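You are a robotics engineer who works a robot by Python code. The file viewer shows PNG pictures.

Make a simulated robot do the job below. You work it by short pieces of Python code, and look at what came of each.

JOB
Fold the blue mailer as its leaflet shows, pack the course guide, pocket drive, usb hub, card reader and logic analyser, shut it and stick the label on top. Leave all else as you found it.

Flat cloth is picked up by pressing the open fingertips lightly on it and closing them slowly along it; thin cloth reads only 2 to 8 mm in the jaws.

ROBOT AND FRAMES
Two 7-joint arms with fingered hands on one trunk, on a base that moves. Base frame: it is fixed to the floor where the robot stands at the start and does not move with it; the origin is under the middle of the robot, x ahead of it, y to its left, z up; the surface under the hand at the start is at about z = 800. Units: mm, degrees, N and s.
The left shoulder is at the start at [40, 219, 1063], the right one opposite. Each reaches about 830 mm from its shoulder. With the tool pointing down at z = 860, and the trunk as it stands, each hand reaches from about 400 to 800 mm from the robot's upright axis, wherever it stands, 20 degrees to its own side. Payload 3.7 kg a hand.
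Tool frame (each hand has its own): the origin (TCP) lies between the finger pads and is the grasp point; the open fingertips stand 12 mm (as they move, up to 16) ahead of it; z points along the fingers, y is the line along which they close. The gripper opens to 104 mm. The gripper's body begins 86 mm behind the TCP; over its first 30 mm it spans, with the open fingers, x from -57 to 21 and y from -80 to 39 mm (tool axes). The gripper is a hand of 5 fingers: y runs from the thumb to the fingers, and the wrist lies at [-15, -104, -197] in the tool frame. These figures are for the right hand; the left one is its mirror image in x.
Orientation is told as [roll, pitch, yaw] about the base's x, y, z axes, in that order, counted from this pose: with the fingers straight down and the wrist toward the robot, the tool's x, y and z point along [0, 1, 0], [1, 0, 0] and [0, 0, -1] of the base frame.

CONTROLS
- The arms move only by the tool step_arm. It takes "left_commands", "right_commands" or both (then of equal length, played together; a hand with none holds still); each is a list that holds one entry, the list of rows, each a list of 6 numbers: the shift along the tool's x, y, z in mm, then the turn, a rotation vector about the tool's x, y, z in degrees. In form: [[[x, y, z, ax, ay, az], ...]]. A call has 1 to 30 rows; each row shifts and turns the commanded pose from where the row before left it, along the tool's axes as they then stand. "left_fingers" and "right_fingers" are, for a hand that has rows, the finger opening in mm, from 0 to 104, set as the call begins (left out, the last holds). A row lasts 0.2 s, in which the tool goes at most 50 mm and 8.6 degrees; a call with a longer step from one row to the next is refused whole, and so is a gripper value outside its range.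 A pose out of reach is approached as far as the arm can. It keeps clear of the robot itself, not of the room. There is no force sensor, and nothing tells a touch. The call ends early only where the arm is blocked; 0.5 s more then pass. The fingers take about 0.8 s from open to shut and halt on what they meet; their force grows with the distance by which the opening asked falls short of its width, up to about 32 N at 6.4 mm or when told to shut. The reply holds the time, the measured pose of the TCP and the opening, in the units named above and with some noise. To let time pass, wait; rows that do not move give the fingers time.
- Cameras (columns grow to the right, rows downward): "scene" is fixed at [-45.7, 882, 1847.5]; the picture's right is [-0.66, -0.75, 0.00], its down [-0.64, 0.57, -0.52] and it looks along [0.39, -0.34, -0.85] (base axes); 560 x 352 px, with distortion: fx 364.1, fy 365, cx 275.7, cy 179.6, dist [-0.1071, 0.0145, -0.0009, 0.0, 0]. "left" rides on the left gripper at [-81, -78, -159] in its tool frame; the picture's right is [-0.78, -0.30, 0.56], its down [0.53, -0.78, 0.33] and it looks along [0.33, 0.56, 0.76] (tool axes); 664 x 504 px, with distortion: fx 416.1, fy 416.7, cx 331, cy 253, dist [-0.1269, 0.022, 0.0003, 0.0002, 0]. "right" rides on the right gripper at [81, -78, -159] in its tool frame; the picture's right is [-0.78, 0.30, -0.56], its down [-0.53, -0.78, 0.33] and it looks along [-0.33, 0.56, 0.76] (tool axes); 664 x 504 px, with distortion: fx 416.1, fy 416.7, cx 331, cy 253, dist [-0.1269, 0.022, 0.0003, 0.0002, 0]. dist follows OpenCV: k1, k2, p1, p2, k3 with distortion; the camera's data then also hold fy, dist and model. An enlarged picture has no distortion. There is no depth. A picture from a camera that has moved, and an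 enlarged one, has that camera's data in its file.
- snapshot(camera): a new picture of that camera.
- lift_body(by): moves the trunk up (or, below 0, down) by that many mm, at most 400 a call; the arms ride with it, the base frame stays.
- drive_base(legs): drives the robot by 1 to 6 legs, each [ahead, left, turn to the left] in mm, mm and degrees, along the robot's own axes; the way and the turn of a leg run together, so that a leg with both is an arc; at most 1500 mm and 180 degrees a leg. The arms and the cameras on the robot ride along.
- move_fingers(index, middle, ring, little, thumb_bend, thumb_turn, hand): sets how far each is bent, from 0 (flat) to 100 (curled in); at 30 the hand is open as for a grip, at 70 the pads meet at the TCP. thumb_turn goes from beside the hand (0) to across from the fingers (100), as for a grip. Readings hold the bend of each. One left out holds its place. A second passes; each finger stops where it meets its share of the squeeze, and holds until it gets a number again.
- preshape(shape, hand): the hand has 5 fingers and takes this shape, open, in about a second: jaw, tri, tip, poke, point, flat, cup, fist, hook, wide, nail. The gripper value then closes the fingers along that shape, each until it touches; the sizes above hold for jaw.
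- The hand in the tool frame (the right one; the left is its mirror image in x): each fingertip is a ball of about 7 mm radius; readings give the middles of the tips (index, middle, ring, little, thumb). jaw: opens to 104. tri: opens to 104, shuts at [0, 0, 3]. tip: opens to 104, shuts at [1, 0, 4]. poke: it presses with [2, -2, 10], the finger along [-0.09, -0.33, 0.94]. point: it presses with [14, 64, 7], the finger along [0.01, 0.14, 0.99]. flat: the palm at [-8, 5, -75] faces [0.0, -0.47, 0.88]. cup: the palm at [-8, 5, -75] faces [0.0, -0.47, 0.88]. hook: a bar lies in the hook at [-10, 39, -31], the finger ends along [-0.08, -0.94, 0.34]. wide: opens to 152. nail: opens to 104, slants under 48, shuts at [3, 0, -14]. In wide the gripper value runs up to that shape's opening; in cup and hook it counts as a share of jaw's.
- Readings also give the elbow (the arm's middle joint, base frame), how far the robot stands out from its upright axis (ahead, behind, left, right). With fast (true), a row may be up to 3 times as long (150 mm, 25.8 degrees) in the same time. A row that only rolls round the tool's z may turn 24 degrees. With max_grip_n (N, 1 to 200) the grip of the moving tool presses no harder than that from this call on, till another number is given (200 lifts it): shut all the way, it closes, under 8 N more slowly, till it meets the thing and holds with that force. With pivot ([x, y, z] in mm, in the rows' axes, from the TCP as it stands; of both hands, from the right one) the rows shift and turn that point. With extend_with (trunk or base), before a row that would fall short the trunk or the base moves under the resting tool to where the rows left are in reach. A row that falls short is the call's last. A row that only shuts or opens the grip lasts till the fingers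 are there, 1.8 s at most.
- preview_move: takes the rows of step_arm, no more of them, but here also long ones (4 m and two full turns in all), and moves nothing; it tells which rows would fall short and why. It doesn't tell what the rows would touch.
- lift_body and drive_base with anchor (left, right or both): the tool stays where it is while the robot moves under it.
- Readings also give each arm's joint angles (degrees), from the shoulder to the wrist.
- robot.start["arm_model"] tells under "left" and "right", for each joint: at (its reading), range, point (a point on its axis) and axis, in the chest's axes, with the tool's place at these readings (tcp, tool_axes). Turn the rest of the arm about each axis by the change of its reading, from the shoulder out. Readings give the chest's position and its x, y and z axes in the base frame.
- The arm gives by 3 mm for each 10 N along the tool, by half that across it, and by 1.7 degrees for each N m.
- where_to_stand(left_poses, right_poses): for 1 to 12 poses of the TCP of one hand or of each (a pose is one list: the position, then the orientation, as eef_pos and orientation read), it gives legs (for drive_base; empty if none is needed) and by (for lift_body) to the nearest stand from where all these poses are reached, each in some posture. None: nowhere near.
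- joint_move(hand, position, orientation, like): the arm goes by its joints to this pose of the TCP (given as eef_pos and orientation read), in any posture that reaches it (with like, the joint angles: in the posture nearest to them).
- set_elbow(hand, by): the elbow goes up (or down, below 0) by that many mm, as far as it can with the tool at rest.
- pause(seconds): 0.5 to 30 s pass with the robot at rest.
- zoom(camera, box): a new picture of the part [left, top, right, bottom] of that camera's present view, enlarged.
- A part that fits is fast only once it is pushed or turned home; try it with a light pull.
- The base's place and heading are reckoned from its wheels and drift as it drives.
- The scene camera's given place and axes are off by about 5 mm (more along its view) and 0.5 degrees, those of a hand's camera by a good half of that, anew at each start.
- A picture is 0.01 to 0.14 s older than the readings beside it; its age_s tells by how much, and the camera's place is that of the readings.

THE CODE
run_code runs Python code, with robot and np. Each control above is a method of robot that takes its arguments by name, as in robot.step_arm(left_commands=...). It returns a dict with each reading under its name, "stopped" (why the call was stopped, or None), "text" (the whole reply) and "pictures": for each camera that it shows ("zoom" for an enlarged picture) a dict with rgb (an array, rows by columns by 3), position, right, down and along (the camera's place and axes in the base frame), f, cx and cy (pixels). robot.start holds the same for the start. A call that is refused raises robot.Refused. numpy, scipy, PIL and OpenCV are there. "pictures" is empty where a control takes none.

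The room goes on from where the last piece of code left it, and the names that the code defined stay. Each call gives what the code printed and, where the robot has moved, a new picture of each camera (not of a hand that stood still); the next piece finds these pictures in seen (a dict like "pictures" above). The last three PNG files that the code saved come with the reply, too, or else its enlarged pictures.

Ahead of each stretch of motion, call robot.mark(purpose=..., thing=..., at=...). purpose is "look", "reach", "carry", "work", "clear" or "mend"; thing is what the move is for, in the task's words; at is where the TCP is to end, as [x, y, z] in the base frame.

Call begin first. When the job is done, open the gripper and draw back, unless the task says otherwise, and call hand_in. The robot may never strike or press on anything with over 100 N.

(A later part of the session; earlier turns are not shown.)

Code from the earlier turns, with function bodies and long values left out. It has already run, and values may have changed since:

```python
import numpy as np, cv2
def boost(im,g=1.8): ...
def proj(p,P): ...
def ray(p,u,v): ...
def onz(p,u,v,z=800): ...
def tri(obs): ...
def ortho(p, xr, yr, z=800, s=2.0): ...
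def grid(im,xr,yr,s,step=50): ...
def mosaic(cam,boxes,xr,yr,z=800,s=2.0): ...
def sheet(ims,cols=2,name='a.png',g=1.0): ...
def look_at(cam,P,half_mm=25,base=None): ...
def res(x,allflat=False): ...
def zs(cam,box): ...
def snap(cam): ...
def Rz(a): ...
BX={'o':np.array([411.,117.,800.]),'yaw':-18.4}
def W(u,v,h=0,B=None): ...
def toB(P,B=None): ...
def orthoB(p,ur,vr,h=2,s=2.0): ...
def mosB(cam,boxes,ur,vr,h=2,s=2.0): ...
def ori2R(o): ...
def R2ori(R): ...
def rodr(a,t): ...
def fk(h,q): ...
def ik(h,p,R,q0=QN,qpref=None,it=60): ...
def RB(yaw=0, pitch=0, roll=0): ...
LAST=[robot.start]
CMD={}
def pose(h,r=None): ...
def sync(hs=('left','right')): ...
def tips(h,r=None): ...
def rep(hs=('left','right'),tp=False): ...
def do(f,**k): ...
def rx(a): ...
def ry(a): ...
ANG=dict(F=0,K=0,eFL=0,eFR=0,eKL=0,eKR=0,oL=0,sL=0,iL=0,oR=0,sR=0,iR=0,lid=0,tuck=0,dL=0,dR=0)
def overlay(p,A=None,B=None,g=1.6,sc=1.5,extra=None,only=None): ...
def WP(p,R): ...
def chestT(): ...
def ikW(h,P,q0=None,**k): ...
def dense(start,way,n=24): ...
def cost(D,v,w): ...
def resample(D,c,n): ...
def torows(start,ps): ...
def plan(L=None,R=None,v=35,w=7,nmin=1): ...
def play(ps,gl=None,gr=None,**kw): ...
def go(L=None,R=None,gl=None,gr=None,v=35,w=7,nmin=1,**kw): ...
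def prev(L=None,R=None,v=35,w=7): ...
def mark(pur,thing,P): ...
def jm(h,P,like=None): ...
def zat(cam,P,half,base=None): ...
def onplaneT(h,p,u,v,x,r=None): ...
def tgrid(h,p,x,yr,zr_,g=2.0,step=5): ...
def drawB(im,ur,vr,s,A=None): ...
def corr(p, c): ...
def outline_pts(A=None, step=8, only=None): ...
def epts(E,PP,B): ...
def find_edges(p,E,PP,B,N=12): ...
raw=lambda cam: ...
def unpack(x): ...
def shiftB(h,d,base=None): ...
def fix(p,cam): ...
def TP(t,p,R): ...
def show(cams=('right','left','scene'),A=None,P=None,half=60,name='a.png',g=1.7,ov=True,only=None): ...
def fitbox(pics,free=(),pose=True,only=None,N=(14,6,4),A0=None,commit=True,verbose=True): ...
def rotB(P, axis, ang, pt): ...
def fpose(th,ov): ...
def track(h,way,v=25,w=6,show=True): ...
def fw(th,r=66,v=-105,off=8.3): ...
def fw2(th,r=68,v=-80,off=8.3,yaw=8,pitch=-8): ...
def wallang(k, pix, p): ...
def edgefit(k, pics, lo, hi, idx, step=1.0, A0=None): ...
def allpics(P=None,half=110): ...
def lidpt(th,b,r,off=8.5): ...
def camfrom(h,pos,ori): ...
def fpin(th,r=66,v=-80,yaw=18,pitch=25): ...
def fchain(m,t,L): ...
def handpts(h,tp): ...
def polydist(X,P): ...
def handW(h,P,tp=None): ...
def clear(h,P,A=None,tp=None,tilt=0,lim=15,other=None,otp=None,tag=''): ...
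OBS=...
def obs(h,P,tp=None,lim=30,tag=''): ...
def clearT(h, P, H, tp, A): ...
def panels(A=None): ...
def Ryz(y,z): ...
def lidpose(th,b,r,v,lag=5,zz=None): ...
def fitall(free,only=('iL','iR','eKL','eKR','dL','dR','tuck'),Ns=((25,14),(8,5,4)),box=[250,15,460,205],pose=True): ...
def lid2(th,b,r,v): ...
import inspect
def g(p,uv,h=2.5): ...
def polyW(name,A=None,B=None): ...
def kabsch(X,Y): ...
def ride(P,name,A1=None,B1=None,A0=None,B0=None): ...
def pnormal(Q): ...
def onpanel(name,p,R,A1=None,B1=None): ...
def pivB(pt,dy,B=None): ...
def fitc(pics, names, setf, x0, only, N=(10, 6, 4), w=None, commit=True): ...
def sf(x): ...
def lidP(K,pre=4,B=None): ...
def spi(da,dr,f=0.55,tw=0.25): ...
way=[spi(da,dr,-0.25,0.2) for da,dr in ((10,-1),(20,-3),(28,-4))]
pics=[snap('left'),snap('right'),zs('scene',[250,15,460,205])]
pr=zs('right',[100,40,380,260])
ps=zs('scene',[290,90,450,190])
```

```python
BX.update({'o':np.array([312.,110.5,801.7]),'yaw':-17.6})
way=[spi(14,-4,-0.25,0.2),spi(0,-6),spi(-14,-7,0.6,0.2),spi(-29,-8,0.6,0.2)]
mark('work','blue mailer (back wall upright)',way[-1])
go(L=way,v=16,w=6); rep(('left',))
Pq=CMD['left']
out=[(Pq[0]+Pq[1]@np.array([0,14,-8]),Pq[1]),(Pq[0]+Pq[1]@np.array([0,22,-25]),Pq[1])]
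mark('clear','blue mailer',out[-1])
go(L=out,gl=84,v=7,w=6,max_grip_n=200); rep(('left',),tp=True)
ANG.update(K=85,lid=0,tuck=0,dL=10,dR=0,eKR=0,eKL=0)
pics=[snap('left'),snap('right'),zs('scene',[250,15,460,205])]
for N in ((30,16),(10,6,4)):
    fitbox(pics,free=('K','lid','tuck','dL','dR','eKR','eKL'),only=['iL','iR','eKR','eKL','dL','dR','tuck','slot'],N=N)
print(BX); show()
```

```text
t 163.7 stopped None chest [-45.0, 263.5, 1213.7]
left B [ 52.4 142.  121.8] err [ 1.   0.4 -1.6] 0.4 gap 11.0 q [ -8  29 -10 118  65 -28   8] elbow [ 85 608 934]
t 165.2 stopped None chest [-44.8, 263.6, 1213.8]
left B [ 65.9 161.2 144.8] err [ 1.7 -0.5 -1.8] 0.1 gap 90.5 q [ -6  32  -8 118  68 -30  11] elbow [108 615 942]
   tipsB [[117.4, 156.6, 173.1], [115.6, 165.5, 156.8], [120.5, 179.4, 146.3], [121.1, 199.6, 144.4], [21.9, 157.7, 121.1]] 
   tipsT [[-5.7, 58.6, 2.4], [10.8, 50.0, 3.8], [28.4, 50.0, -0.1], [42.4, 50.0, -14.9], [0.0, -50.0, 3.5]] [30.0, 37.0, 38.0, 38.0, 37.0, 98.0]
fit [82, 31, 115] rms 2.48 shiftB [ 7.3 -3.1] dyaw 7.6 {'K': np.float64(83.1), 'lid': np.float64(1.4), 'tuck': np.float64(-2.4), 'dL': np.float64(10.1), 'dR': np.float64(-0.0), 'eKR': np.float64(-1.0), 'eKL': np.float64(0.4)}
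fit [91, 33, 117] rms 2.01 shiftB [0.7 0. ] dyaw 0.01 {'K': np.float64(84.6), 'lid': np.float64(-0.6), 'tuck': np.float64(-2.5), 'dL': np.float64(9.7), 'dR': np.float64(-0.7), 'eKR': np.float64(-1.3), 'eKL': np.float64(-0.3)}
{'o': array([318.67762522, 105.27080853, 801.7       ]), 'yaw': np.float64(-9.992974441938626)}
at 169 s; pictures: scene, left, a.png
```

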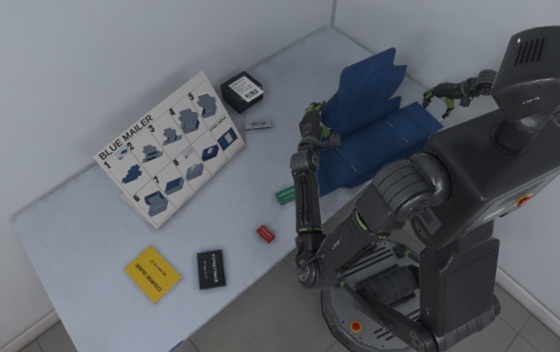

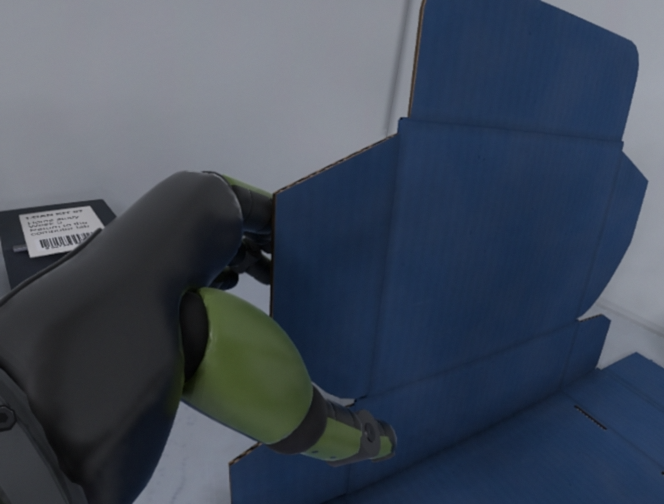

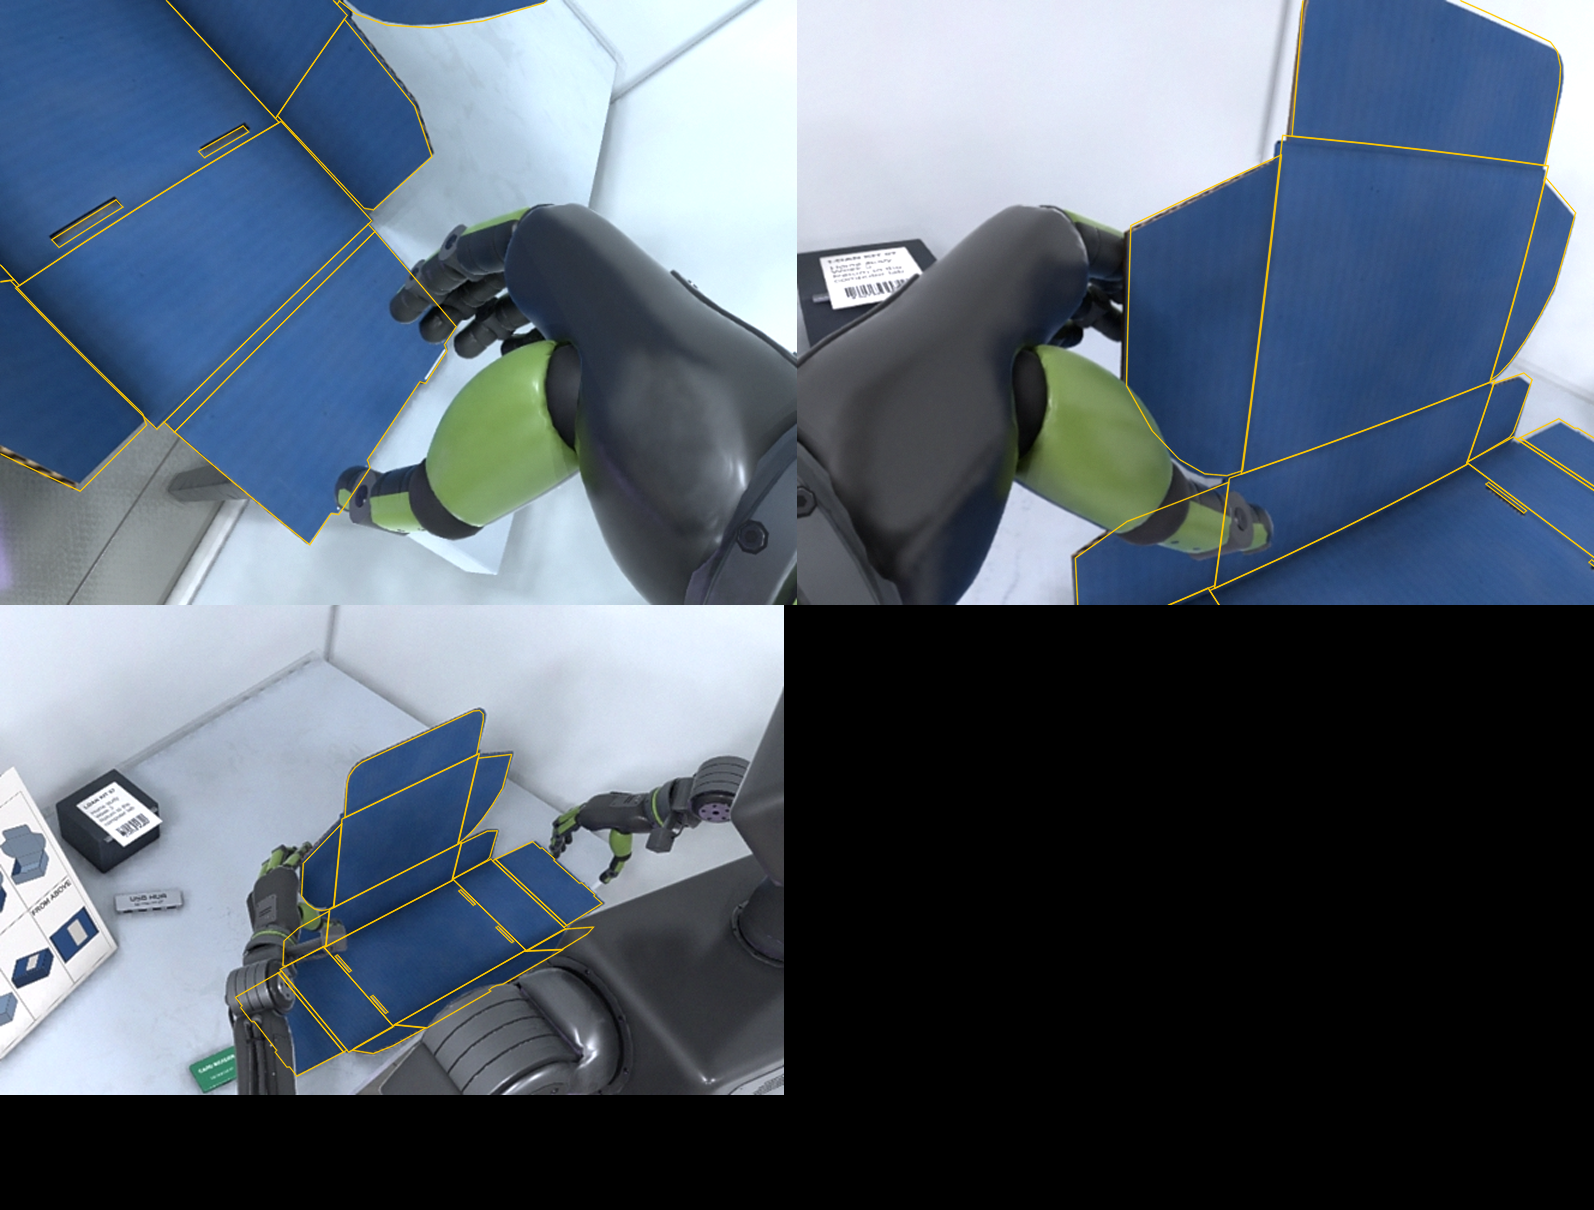

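```python
ANG.update(eKR=0,eKL=0)
do(robot.pause,seconds=0.5); rep(tp=True)
clear('left',pose('left'),lim=40)
p=zs('left',[170,130,370,330]); sheet([overlay(p,g=2.2,sc=1.2,only=['none']),overlay(look_at('scene',tips('left')[0],70),g=2.4,sc=1.5,only=['none'])],2,'a.png')
pics=[snap('left'),snap('right'),zs('scene',[250,15,460,205])]
fitbox(pics,free=('K','lid','tuck','dL','dR','F'),only=['iL','iR','eKR','eKL','dL','dR','tuck','slot','eFR'],N=(8,5,4))
```

```text
t 171.5 stopped None chest [-44.9, 263.5, 1213.8]
left B [ 79.2 154.7 144.5] err [ 1.6 -1.  -2.1] 0.1 gap 90.6 q [ -6  32  -8 118  68 -30  11] elbow [108 615 942]
   tipsB [[128.9, 142.5, 172.2], [129.0, 152.4, 156.5], [135.6, 165.5, 146.0], [138.9, 185.5, 144.1], [35.1, 157.1, 120.8]] 
   tipsT [[-6.1, 57.8, 3.3], [10.8, 50.0, 3.8], [28.4, 50.0, -0.1], [42.4, 50.0, -14.9], [0.0, -50.0, 3.5]] [30.0, 37.0, 38.0, 38.0, 37.0, 98.0]
right B [ -27.9 -256.9   61.3] err [ 5.  -0.9 -0.7] 0.1 gap 61.3 q [ 18  74 -42 120  51 -44  24] elbow [-131 -256 1126]
   tipsB [[6.2, -241.1, 57.7], [11.6, -256.7, 57.2], [16.8, -272.3, 61.3], [23.5, -287.4, 73.3], [-65.0, -267.4, 58.4]] 
   tipsT [[6.0, 37.1, 3.7], [-10.5, 38.1, 4.1], [-26.9, 38.9, 0.0], [-43.2, 41.3, -12.0], [-0.1, -38.5, 2.8]] [46.0, 46.0, 46.0, 46.0, 46.0, 100.0]
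 left [79, 155, 144] lid:indextip 32; dL:index 3
fit [91, 38, 116] rms 2.12 shiftB [0.6 0.4] dyaw -0.12 {'K': np.float64(84.3), 'lid': np.float64(0.1), 'tuck': np.float64(-2.6), 'dL': np.float64(10.5), 'dR': np.float64(-0.6), 'F': np.float64(51.6)}
at 174 s; pictures: scene, a.png
```

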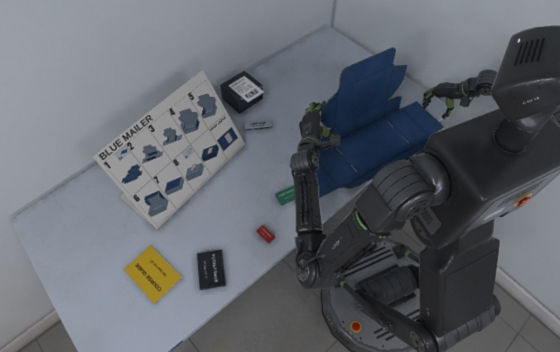

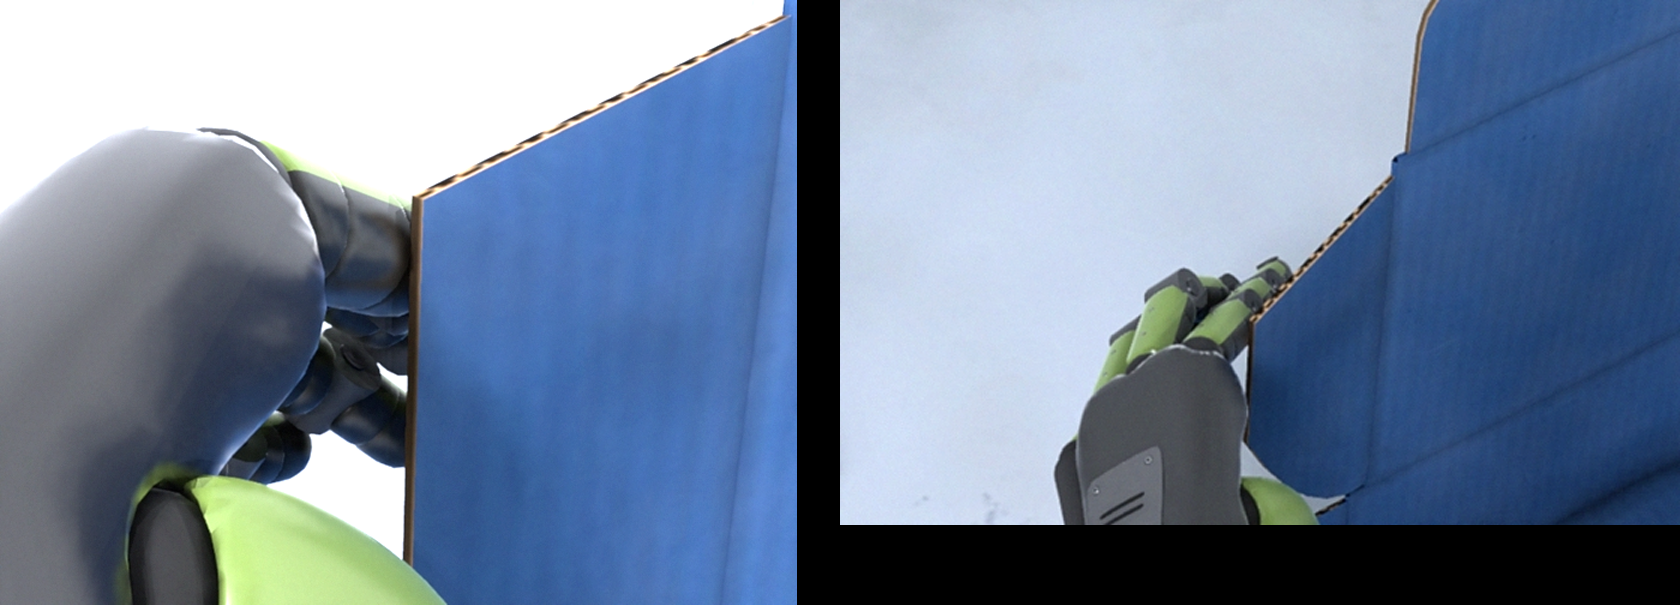

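```python
out=[shiftB('left',(22,14,2)),shiftB('left',(30,48,8)),shiftB('left',(22,85,16))]
for P in out: clear('left',P,{'K':70},lim=20); obs('left',P)
mark('clear','blue mailer',out[-1])
go(L=out,gl=60,v=16); rep(('left',),tp=True)
ANG.update(K=72)
pics=[snap('left'),snap('right'),zs('scene',[250,15,460,205])]
for N in ((30,16),(10,6,4)):
    fitbox(pics,free=('K','lid','tuck','dL','dR'),only=['iL','iR','eKR','eKL','dL','dR','tuck','slot'],N=N)
print(BX); show()
```

```text
left [99, 170, 149] dL:index -10
    q [-2, 38, -10, 114, 75, -26, 9] e 0 elb [132, 636, 962] 
 left [107, 204, 155] dL:indextip 14
    q [-4, 33, 0, 112, 83, -36, 0] e 0 elb [119, 622, 950] 
 left [99, 241, 163] 
    q [-6, 29, 12, 112, 86, -47, -6] e 0 elb [101, 608, 939] 
t 176.3 stopped None chest [-44.7, 262.6, 1215.2]
left B [ 99.1 239.3 161.7] err [ 0.4 -1.2 -0.9] 0.1 gap 60.1 q [ -8  40   3 112  93 -34  -5] elbow [114 660 976]
   tipsB [[130.5, 229.4, 179.7], [136.8, 238.7, 167.8], [144.4, 251.8, 158.2], [149.7, 269.7, 155.4], [65.3, 240.1, 143.3]] 
   tipsT [[-5.5, 36.9, 3.7], [10.8, 36.4, 3.7], [28.2, 37.7, -0.5], [42.5, 39.4, -12.7], [-0.4, -38.3, 3.6]] [47.0, 47.0, 47.0, 47.0, 47.0, 100.0]
fit [94, 34, 151] rms 1.62 shiftB [-0.4 -0. ] dyaw 0.16 {'K': np.float64(69.4), 'lid': np.float64(0.0), 'tuck': np.float64(-7.7), 'dL': np.float64(7.3), 'dR': np.float64(-1.6)}
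fit [108, 37, 154] rms 1.54 shiftB [-0.2  0.1] dyaw 0.05 {'K': np.float64(68.9), 'lid': np.float64(0.7), 'tuck': np.float64(-7.7), 'dL': np.float64(7.6), 'dR': np.float64(-1.4)}
{'o': array([318.77688395, 105.77496702, 801.7       ]), 'yaw': np.float64(-9.897445893938226)}
at 176 s; pictures: scene, left, a.png
```

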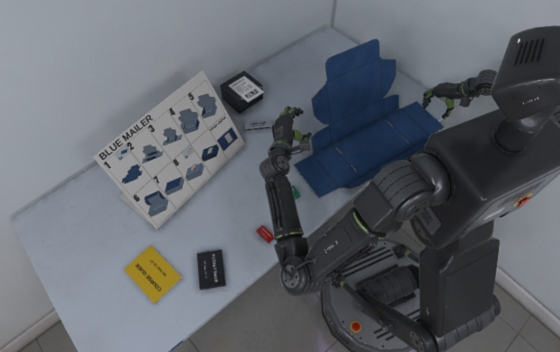

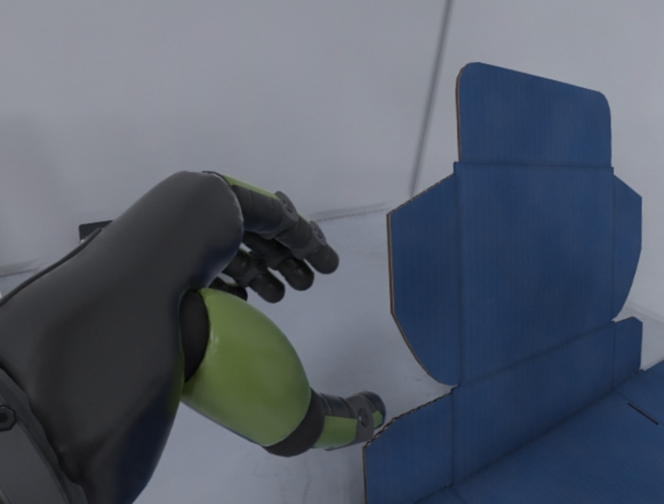

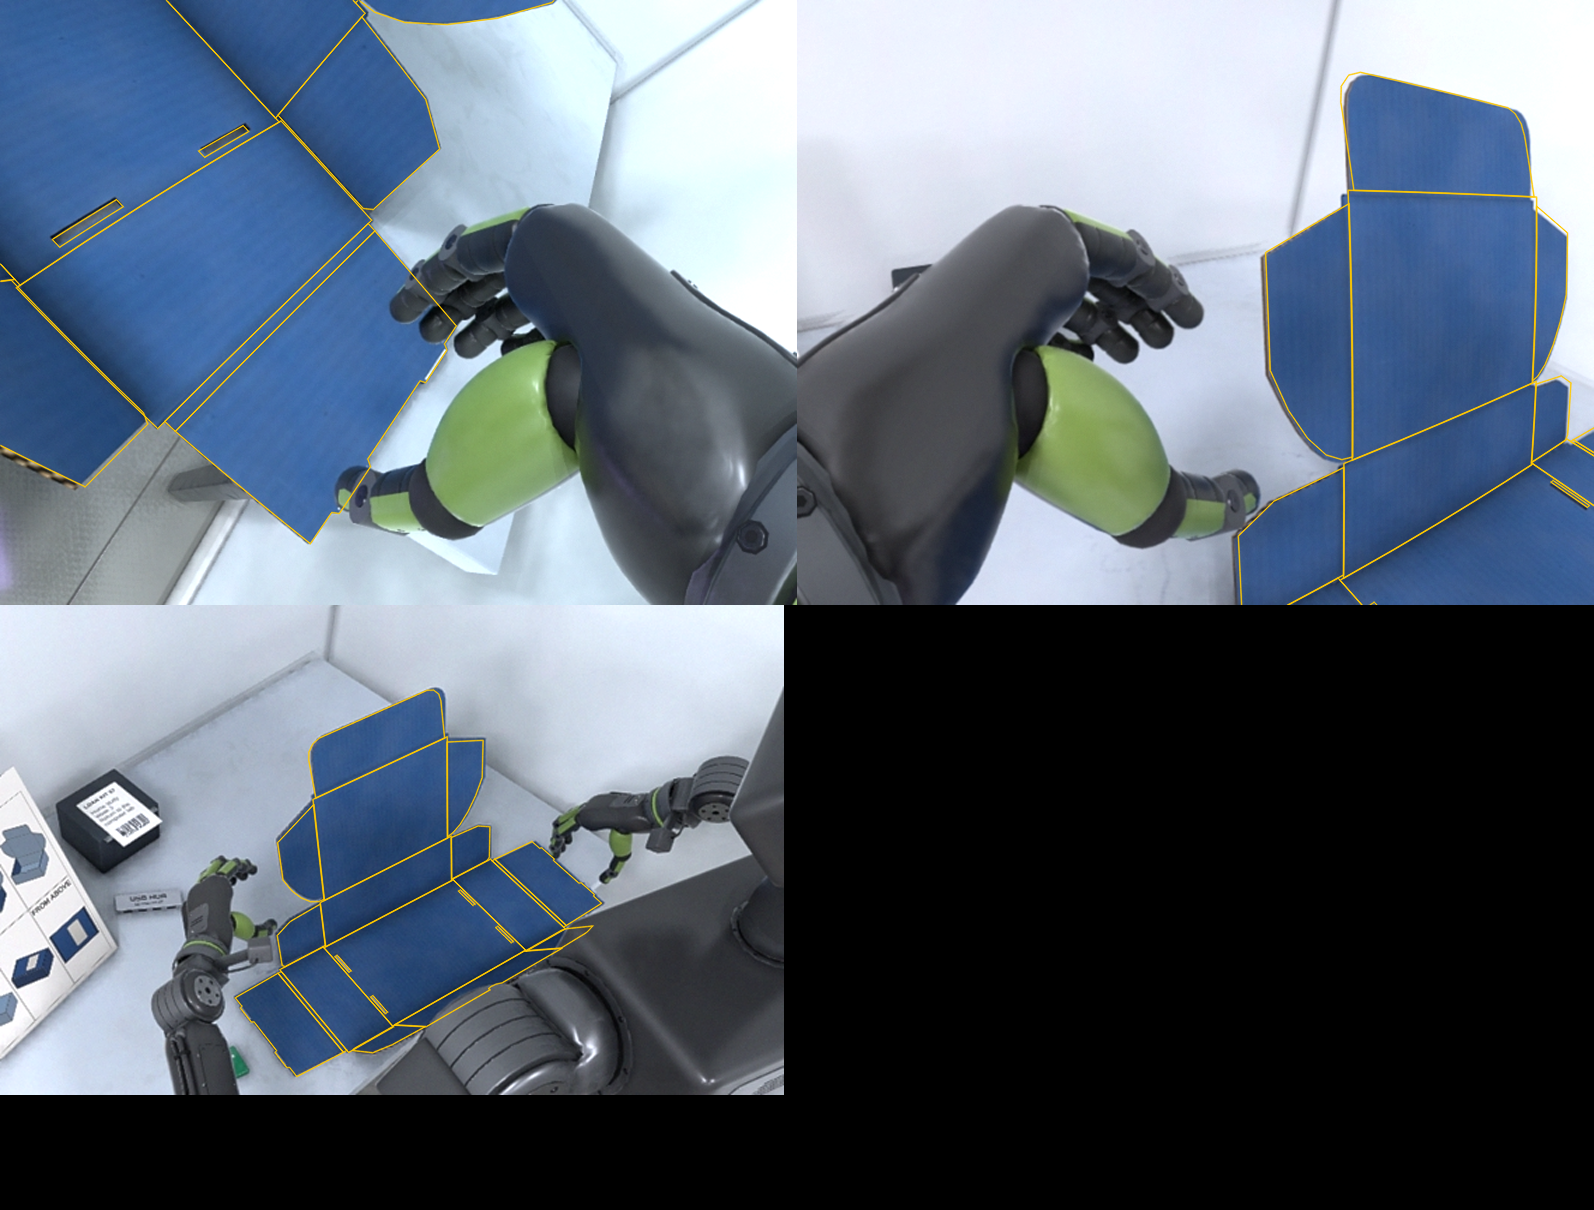

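```python
ANG.update(tuck=-3,F=51.6)
mark('reach','blue mailer (front wall)',CMD['left'])
do(robot.preshape,shape='point',hand='left'); rep(tp=True)
p=snap('left'); s=look_at('scene',pose('left')[0],110)
sheet([overlay(p,g=1.8,sc=1.2,only=['none']),overlay(s,g=2.2,sc=1.5,only=['none'])],2,'a.png')
print(LAST[0]['text'])
```

```text
t 177.9 stopped None chest [-44.6, 262.4, 1215.2]
left B [100.8 238.6 161.8] err [ 0.6 -1.4 -0.8] 0.1 gap 0.0 q [ -8  40   3 112  93 -34  -5] elbow [116 662 972]
   tipsB [[152.4, 224.8, 199.7], [89.2, 288.3, 180.0], [92.0, 302.3, 171.1], [96.3, 309.6, 165.0], [118.3, 246.4, 204.2]] 
   tipsT [[-13.5, 64.1, -0.6], [10.1, -7.7, -52.7], [25.6, -10.5, -58.8], [35.8, -10.1, -60.7], [-18.7, 33.3, -26.6]] [28.0, 97.0, 98.0, 96.0, 100.0, 58.0]
right B [ -28.4 -257.1   61.4] err [ 5.  -0.6 -0.6] 0.1 gap 61.3 q [ 18  74 -42 120  51 -44  24] elbow [-131 -256 1126]
   tipsB [[5.7, -241.3, 57.8], [11.1, -256.9, 57.3], [16.3, -272.5, 61.4], [23.0, -287.6, 73.4], [-65.5, -267.5, 58.5]] 
   tipsT [[6.0, 37.1, 3.7], [-10.5, 38.1, 4.1], [-26.9, 38.9, 0.0], [-43.2, 41.3, -12.0], [-0.1, -38.5, 2.8]] [46.0, 46.0, 46.0, 46.0, 46.0, 100.0]
time_s: 177.9
left_eef_pos: [459.1, 323.5, 963.5]
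left_orientation: [-52.6, -25.8, -16.6]
left_finger_gap: 0.0
left_shape: point
left_bend: [28.0, 97.0, 98.0, 96.0, 100.0, 58.0]
left_fingertips: [[-13.5, 64.1, -0.6], [10.1, -7.7, -52.7], [25.6, -10.5, -58.8], [35.8, -10.1, -60.7], [-18.7, 33.3, -26.6]]
left_joint angles: [-7.6, 40.5, 3.1, 112.2, 93.2, -33.6, -4.8]
left_elbow: [115.6, 661.9, 971.8]
right_eef_pos: [246.6, -142.6, 863.1]
right_orientation: [0.1, -0.1, 5.7]
right_finger_gap: 61.3
right_shape: wide
right_bend: [46.0, 46.0, 46.0, 46.0, 46.0, 100.0]
right_fingertips: [[6.0, 37.1, 3.7], [-10.5, 38.1, 4.1], [-26.9, 38.9, 0.0], [-43.2, 41.3, -12.0], [-0.1, -38.5, 2.8]]
right_joint angles: [18.1, 74.4, -41.5, 120.1, 51.0, -43.7, 23.8]
right_elbow: [-130.8, -255.9, 1126.4]
trunk travel left (down, up): [-452.0, 20.0]
robot x, y, heading: [-50.5, 267.9, -18.4]
stands out: [525.0, 306.0, 498.0, 595.0]
chest position: [-44.6, 262.4, 1215.2]
chest axes: [[0.9491, -0.3148, -0.0008], [0.3148, 0.9492, 0.0003], [0.0007, -0.0005, 1.0]]
at 178 s; pictures: scene, left, a.png
```

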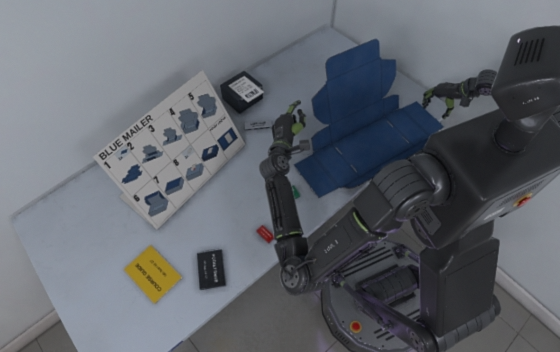

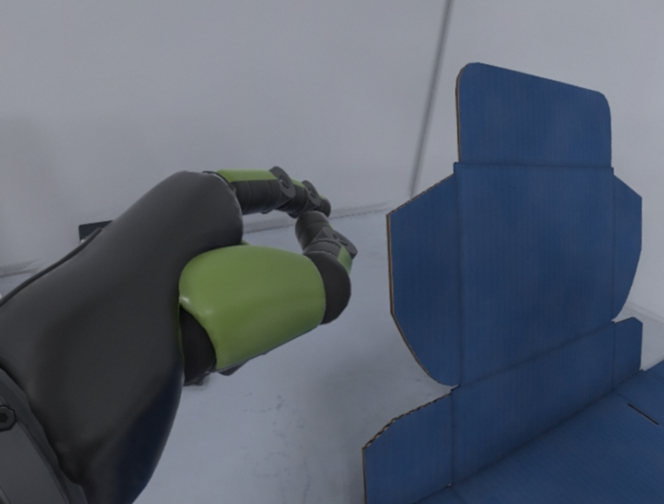

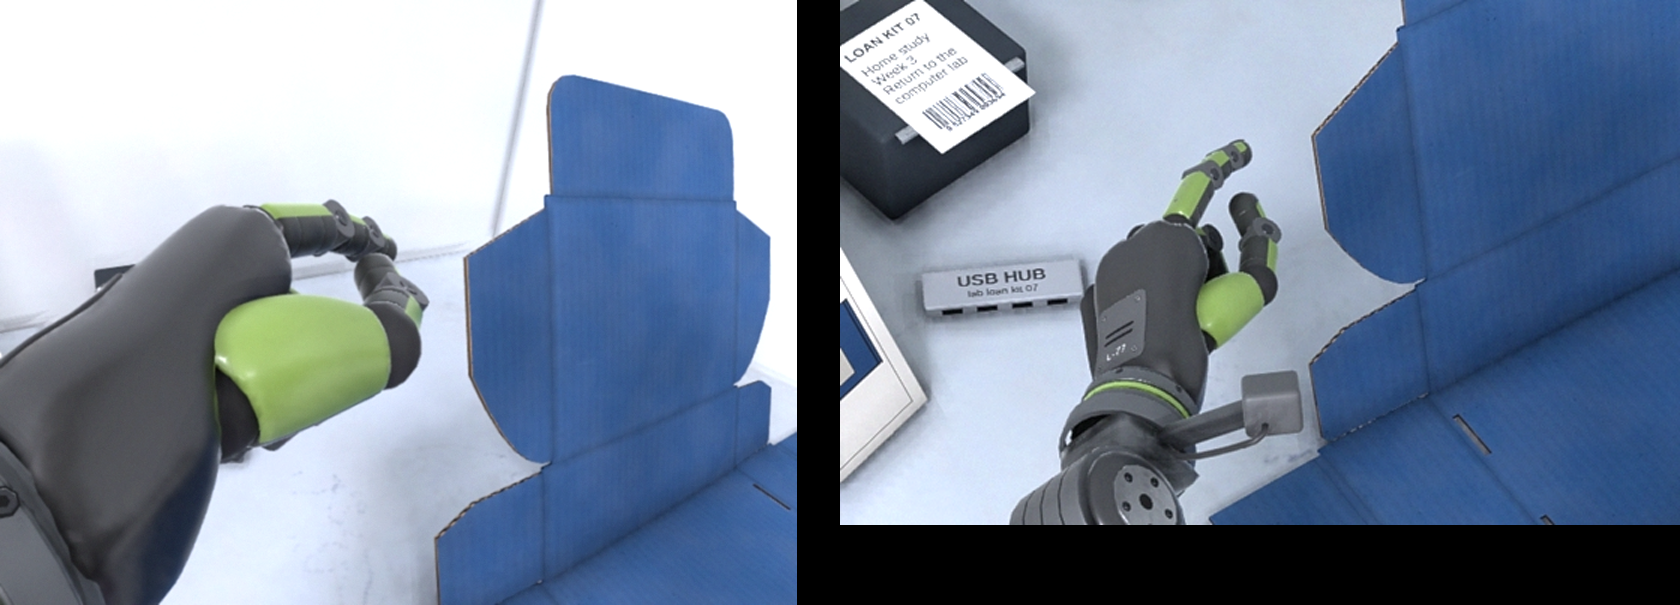

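```python
Pp,Rp_=pose('left')
def tr2(a,b):
    A=np.zeros((3,3)); y=np.zeros(3)
    for pic,uv in (a,b):
        d=ray(pic,*uv); d=d/np.linalg.norm(d); M=np.eye(3)-np.outer(d,d); A+=M; y+=M@pic['position']
    return np.linalg.solve(A,y)
for nm,a,b in (('mcp',(378,345),(1256,283)),('ip',(398,303),(1260,233)),('tip',(374,268),(1244,206)),('idxtip',(385,243),(1241,151)),('pip',(335,220),(1212,178))):
    X=tr2((p,(a[0]/1.2,a[1]/1.2)),(s,((b[0]-840)/1.5,b[1]/1.5))); print(nm,(Rp_.T@(X-Pp)).round(0))
```

```text
mcp [-19.  -5. -44.]
ip [-18.  22. -19.]
tip [-16.  39. -23.]
idxtip [-12.  72.   5.]
pip [-15.  57. -38.]
at 178 s; pictures: none, as the robot has not moved
```

```python
src=inspect.getsource(handpts).replace("mc=np.array([t[0]*.5,-47,-50.])","mc=np.array([t[0]*.8,-47+0.36*max(0,t[1]+55),-50.])")
exec(src)
HYP=[np.zeros(3),0.]
def chestT():
    r=LAST[0]; return np.array(r['chest position'])+HYP[0],Rz(HYP[1])@np.array(r['chest axes']).T
PTL=LAST[0]['left_fingertips']; PTR=[[-a,b,c] for a,b,c in PTL]; IPL=np.array(PTL[0]); IPR=np.array(PTR[0])
WIDE=[[6.2,67.3,-2.9],[-10.6,67.7,-1.1],[-27.7,67.6,-4.1],[-42.8,65.6,-24.9],[4.5,-68.7,-2.7]]; WIDEL=[[-a,b,c] for a,b,c in WIDE]
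def earpt(wall,side,al,th,r=60,e=48,off=8.5):
    # point on the outside of an ear: wall -1 front/+1 back, side +1 left/-1 right
    t=np.radians(th);a=np.radians(al)
    e1=np.array([wall*np.cos(t),0,np.sin(t)]); nin=np.array([-wall*np.sin(t),0,np.cos(t)]); ev=np.array([0,side,0.])
    d=np.cos(a)*ev+np.sin(a)*nin; no=np.sin(a)*ev-np.cos(a)*nin
    return np.array([wall*81.5,side*122.5,1.5])+e*e1+r*d+off*no
HR=WP((24,-22,-3),RB(88))
def earway(wall,side,th0,yaws,pitch=-8,als=(-8,10,35,60,85,105,125)):
    out=[]
    for al in als:
        th=th0+np.interp(al,[-8,0,20,60,90,125],[0,0,12,7,0,-6]); yw=np.interp(al,[0,125],yaws)
        out.append((al,th,TP(IPL if side>0 else IPR,earpt(wall,side,al,th,r=60,e=44),RB(-side*yw,pitch))))
    return out
HYP[0]=np.array([-110,0,0.])
clear('right',WP((24,-22,6),RB(88)),{'F':140},tp=WIDE,lim=25); obs('right',HR,WIDE)
for u,F in ((-152,52),(-90,90),(-36,140)):
    P=TP(IPL,(u,55,51),RB(-50,-5)); clear('left',P,{'F':F},tp=PTL,other=HR,otp=WIDE); obs('left',P,PTL)
for al,th,P in earway(-1,1,72,(60,85)):
    clear('left',P,{'F':th,'eFL':max(al,0)},tp=PTL,other=HR,otp=WIDE,tag=al); obs('left',P,PTL)
for al,th,P in earway(1,1,69,(85,55)):
    clear('left',P,{'F':72,'eFL':62,'K':th,'eKL':max(al,0)},tp=PTL,other=HR,otp=WIDE,tag=al); obs('left',P,PTL)
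```

```text
right [24, -22, 6] base:middletip -3; K:littletip 14; table:middletip 0
    q [55, 11, -62, 51, 86, -68, -72] e 0 elb [49, -86, 1044] 
 left [-183, 113, 56] 
    q [34, 47, -69, 136, 29, -73, 39] e 0 elb [149, 622, 1031] 
 left [-121, 113, 56] F:indextip 0; eFL:ring 11
    q [40, 46, -67, 126, 39, -68, 32] e 0 elb [168, 612, 1045] 
 left [-67, 113, 56] F:indextip 0
    q [45, 44, -65, 116, 45, -65, 24] e 0 elb [182, 598, 1051] 
-8 left [-131, 243, 46] eFL:index 1
    q [19, 66, -44, 126, 59, -57, -2] e 0 elb [96, 708, 1090] 
10 left [-107, 246, 53] eFL:index -3
    q [25, 65, -46, 122, 65, -58, -8] e 0 elb [110, 701, 1091] 
35 left [-73, 240, 57] eFL:indextip 0
    q [34, 62, -51, 114, 72, -60, -17] e 0 elb [134, 682, 1089] 
60 left [-50, 224, 62] eFL:indextip 0
    q [42, 58, -56, 108, 76, -62, -23] e 0 elb [157, 661, 1088] 
85 left [-39, 201, 69] eFL:indextip 0
    q [48, 54, -61, 105, 79, -64, -27] e 0 elb [177, 640, 1089] 
105 left [-37, 180, 72] eFL:indextip 0
    q [51, 51, -63, 103, 80, -65, -29] e 0 elb [189, 623, 1089] 
125 left [-42, 160, 72] eFL:indextip 0
    q [53, 48, -66, 102, 80, -65, -30] e 0 elb [198, 609, 1088] 
-8 left [121, 245, 45] eKL:index -1; dL:palm 12
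    q [61, 31, -56, 47, 88, -75, -72] e 0 elb [235, 520, 1090] 
10 left [96, 248, 53] eKL:index -6; dL:palm 12
    q [58, 38, -57, 60, 89, -73, -63] e 0 elb [223, 558, 1088] 
35 left [61, 241, 58] eKL:index -1; dL:palm 14
    q [54, 45, -58, 76, 86, -68, -48] e 0 elb [204, 596, 1085] 
60 left [37, 224, 64] eKL:indextip 0
    q [52, 48, -58, 87, 81, -65, -34] e 0 elb [195, 611, 1086] 
85 left [26, 199, 71] eKL:indextip 0
    q [52, 48, -61, 93, 75, -63, -20] e 0 elb [197, 610, 1087] 
105 left [24, 177, 74] eKL:indextip 0
    q [54, 46, -63, 95, 71, -63, -10] e 0 elb [202, 600, 1086] 
125 left [28, 155, 74] eKL:indextip 0
    q [55, 43, -64, 95, 66, -63, -1] e 0 elb [209, 584, 1084]
at 178 s; pictures: none, as the robot has not moved
```

```python
HYP[0]=np.zeros(3)
mark('reach','blue mailer (front wall)',CMD['left'][0]+[-95,0,0])
do(robot.drive_base,legs=[[-90,-30,0]]); sync(); rep(); print(LAST[0]['robot x, y, heading'])
pics=[snap('left'),snap('right'),zs('scene',[250,15,460,205])]
for N in ((14,8),(6,4)):
    fitbox(pics,free=('K','F'),only=['iL','iR','eKR','eKL','eFR','eFL','dL','dR','slot'],N=N)
print(BX); show()
```

```text
t 179.6 stopped None chest [-141.2, 264.9, 1213.7]
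left B [  5.9 221.7 163.3] err [0. 0. 0.] 0.0 gap 0.0 q [ -8  40   3 112  93 -34  -5] elbow [ 18 663 974]
right B [-124.  -273.8   62.5] err [0. 0. 0.] 0.0 gap 61.3 q [ 18  74 -42 120  51 -44  24] elbow [-226 -256 1128]
[-141.0, 263.9, -18.3]
fit [84, 35, 123] rms 2.0 shiftB [-2.1 -0.4] dyaw -0.16 {'K': np.float64(68.5), 'F': np.float64(52.5)}
fit [84, 35, 120] rms 1.61 shiftB [0.  0.1] dyaw -0.01 {'K': np.float64(68.5), 'F': np.float64(52.5)}
{'o': array([316.74019383, 105.85666394, 801.7       ]), 'yaw': np.float64(-10.062269121292747)}
at 180 s; pictures: scene, right, left, a.png
```

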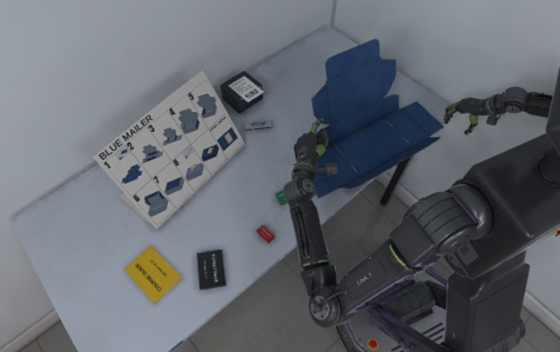

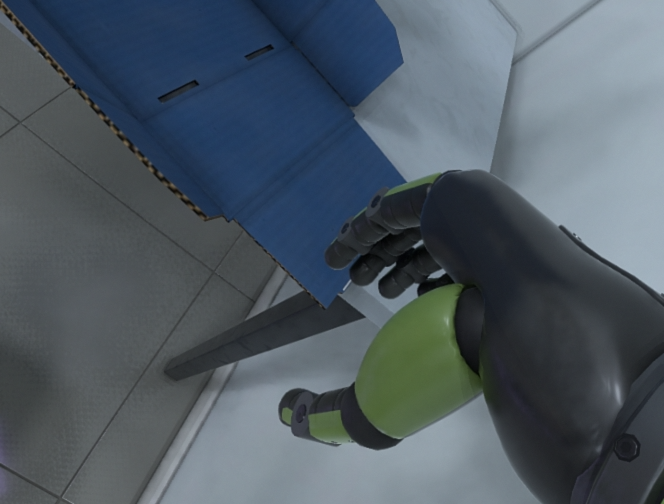

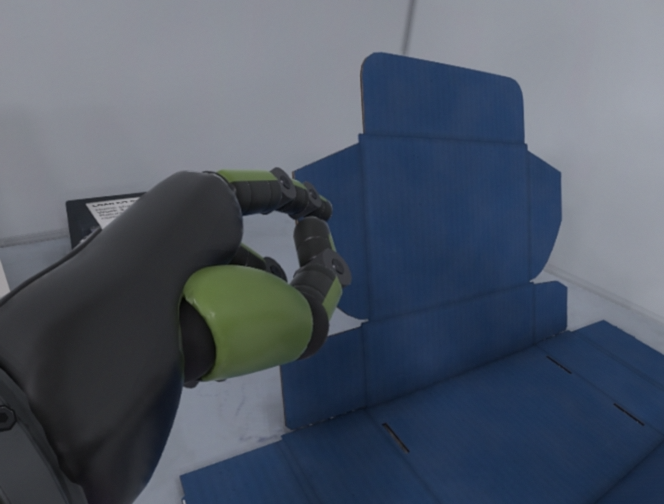

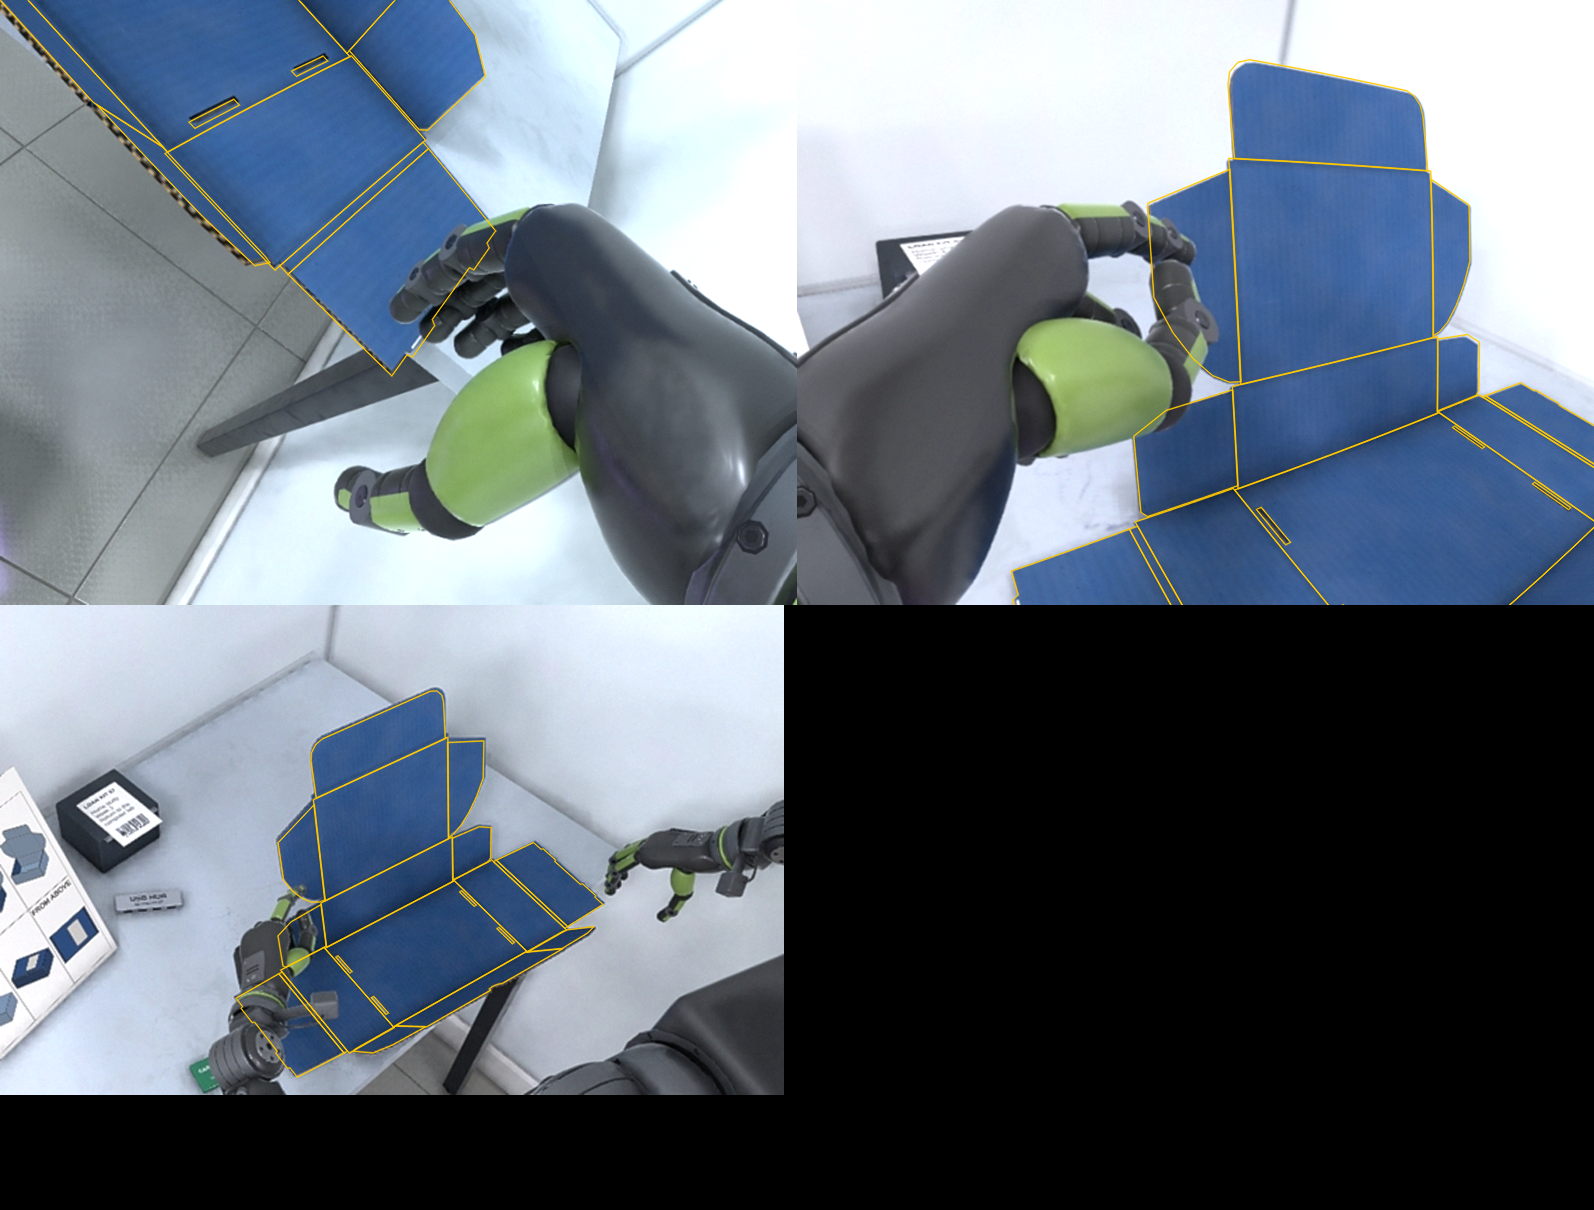

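```python
def mind(h,P,A=None,tp=None,skip=()):
    n,X,r=handW(h,P,tp); XB=(X-BX['o'])@Rz(BX['yaw']); best={}
    for k,Q in panels(A).items():
        if k.startswith('slot') or k in('sL','sR') or k in skip: continue
        d=polydist(XB,Q)-r-1.2; j=d.argmin(); best[k]=(d[j],n[j])
    ont=(X[:,0]+r>222)
    if ont.any() and 'table' not in skip:
        d=np.where(X[:,0]>222,XB[:,2],np.hypot(np.maximum(XB[:,2],0),222-X[:,0]))-r; j=d.argmin(); best['table']=(d[j],n[j])
    for k,Q in OBS.items():
        if k in skip: continue
        d=polydist(X,Q)-r; j=d.argmin(); best[k]=(d[j],n[j])
    return best
def chk(L=None,R=None,A=None,tl=None,tr=None,lim=14,skip=(),v=20,w=6):
    ps=plan(L,R,v,w); n=len(next(iter(ps.values()))); tp={'left':tl,'right':tr}; res={}
    for i in range(n):
        cur={h:(ps[h][i] if h in ps else CMD[h]) for h in('left','right')}
        for h in ps:
            for k,(d,nm) in mind(h,cur[h],A,tp[h],skip).items():
                if d<lim and d<res.get((h,k),(1e9,))[0]: res[(h,k)]=(round(d),nm,i)
        n1,X1,r1=handW('left',cur['left'],tl); n2,X2,r2=handW('right',cur['right'],tr); D=np.linalg.norm(X1[:,None]-X2[None],axis=2)-r1[:,None]-r2[None]; a,b=np.unravel_index(D.argmin(),D.shape)
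        if D[a,b]<lim+15 and D[a,b]<res.get('hands',(1e9,))[0]: res['hands']=(round(D[a,b]),n1[a],n2[b],i)
    print('rows',n,res)
    for h,x in(('left',L),('right',R)):
        if x is not None:
            o=track(h,x); Q=np.array([a[0] for a in o]); print('    q4',Q[:,3].min().round(),Q[:,3].max().round(),'q6',Q[:,5].min().round(),Q[:,5].max().round())
Rw=[WP((-105,-255,105),RB(25)),WP((-30,-130,112),RB(62)),WP((20,-30,60),RB(88)),WP((24,-22,20),RB(88))]
Lw=[TP(IPL,(-90,130,140),RB(-58,15)),TP(IPL,(-160,65,95),RB(-58,-3)),TP(IPL,(-156,55,53),RB(-58,-5))]
chk(Lw,Rw,tl=PTL,tr=WIDE); prev(Lw,Rw)
```

```text
rows 18 {('right', 'base'): (11, 'middletip', 17)}
left max err 0.0 end q [23, 44, -56, 137, 34, -76, 22] elbow [130.0, 624.0, 1000.0] min y elbow/wrist 624 338 min z elbow 975
    q4 114.0 143.0 q6 -80.0 -37.0
right max err 0.0 end q [56, 17, -65, 62, 88, -68, -65] elbow [50.0, -111.0, 1049.0] min y elbow/wrist -261 -168 min z elbow 1049
    q4 62.0 120.0 q6 -70.0 -47.0
PREVIEW 13 every row is in reach
left fingertips at the last pose, as now bent (base frame): [[173.0, 189.0, 853.0], [171.0, 258.0, 915.0], [184.0, 266.0, 922.0], [195.0, 270.0, 926.0], [158.0, 215.0, 882.0]]
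right fingertips at the last pose, as now bent (base frame): [[337.0, 119.0, 818.0], [354.0, 116.0, 818.0], [370.0, 113.0, 822.0], [386.0, 112.0, 834.0], [327.0, 43.0, 819.0]]
at 180 s; pictures: scene
```

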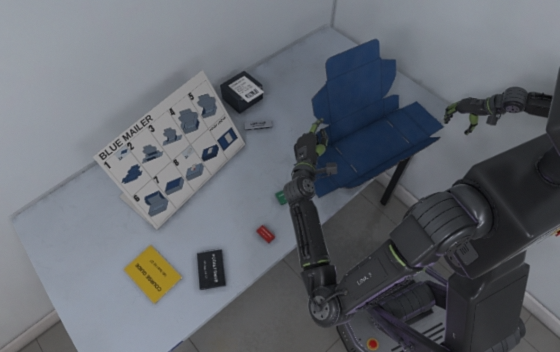

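```python
Lw=[TP(IPL,(-85,130,130),RB(-62,12)),TP(IPL,(-152,68,90),RB(-64,-3)),TP(IPL,(-152,55,53),RB(-64,-5))]
mark('reach','blue mailer (hold the base, front wall)',Rw[-1])
go(L=Lw,R=Rw,gr=122,v=30,w=7)
HR=WP((24,-22,-2),RB(88))
mark('work','blue mailer (hold the base down)',HR)
go(R=[HR],v=8); rep(tp=True)
show()
```

```text
t 184.5 stopped None chest [-142.0, 263.7, 1213.7]
left B [-168.8  118.9   57. ] err [-0.9  0.5 -1. ] 0.2 gap 0.0 q [ 13  37 -41 134  38 -81   4] elbow [ 93 611 964]
   tipsB [[-154.3, 56.4, 51.9], [-161.1, 125.4, 114.3], [-147.7, 133.8, 119.7], [-137.5, 139.1, 124.6], [-170.8, 81.1, 81.2]] 
   tipsT [[-14.3, 62.7, -0.1], [9.8, -7.3, -56.9], [25.5, -9.4, -62.1], [37.0, -10.1, -67.0], [-18.3, 31.0, -26.9]] [29.0, 100.0, 100.0, 100.0, 98.0, 87.0]
right B [ 23.4 -20.8   7.1] err [-0.6  1.2  9.1] 1.2 gap 122.0 q [ 51  15 -57  61  83 -70 -68] elbow [  42  -99 1030]
   tipsB [[19.5, 47.1, 10.9], [35.7, 47.3, 10.2], [53.8, 47.2, 14.1], [67.7, 43.2, 33.3], [21.5, -89.8, 7.9]] 
   tipsT [[6.0, 67.8, -2.6], [-10.2, 68.5, -1.7], [-28.3, 69.1, -5.4], [-42.5, 65.9, -24.6], [-0.4, -69.0, -2.1]] [26.0, 25.0, 24.0, 18.0, 1.0, 98.0]
at 184 s; pictures: scene, right, left, a.png
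```

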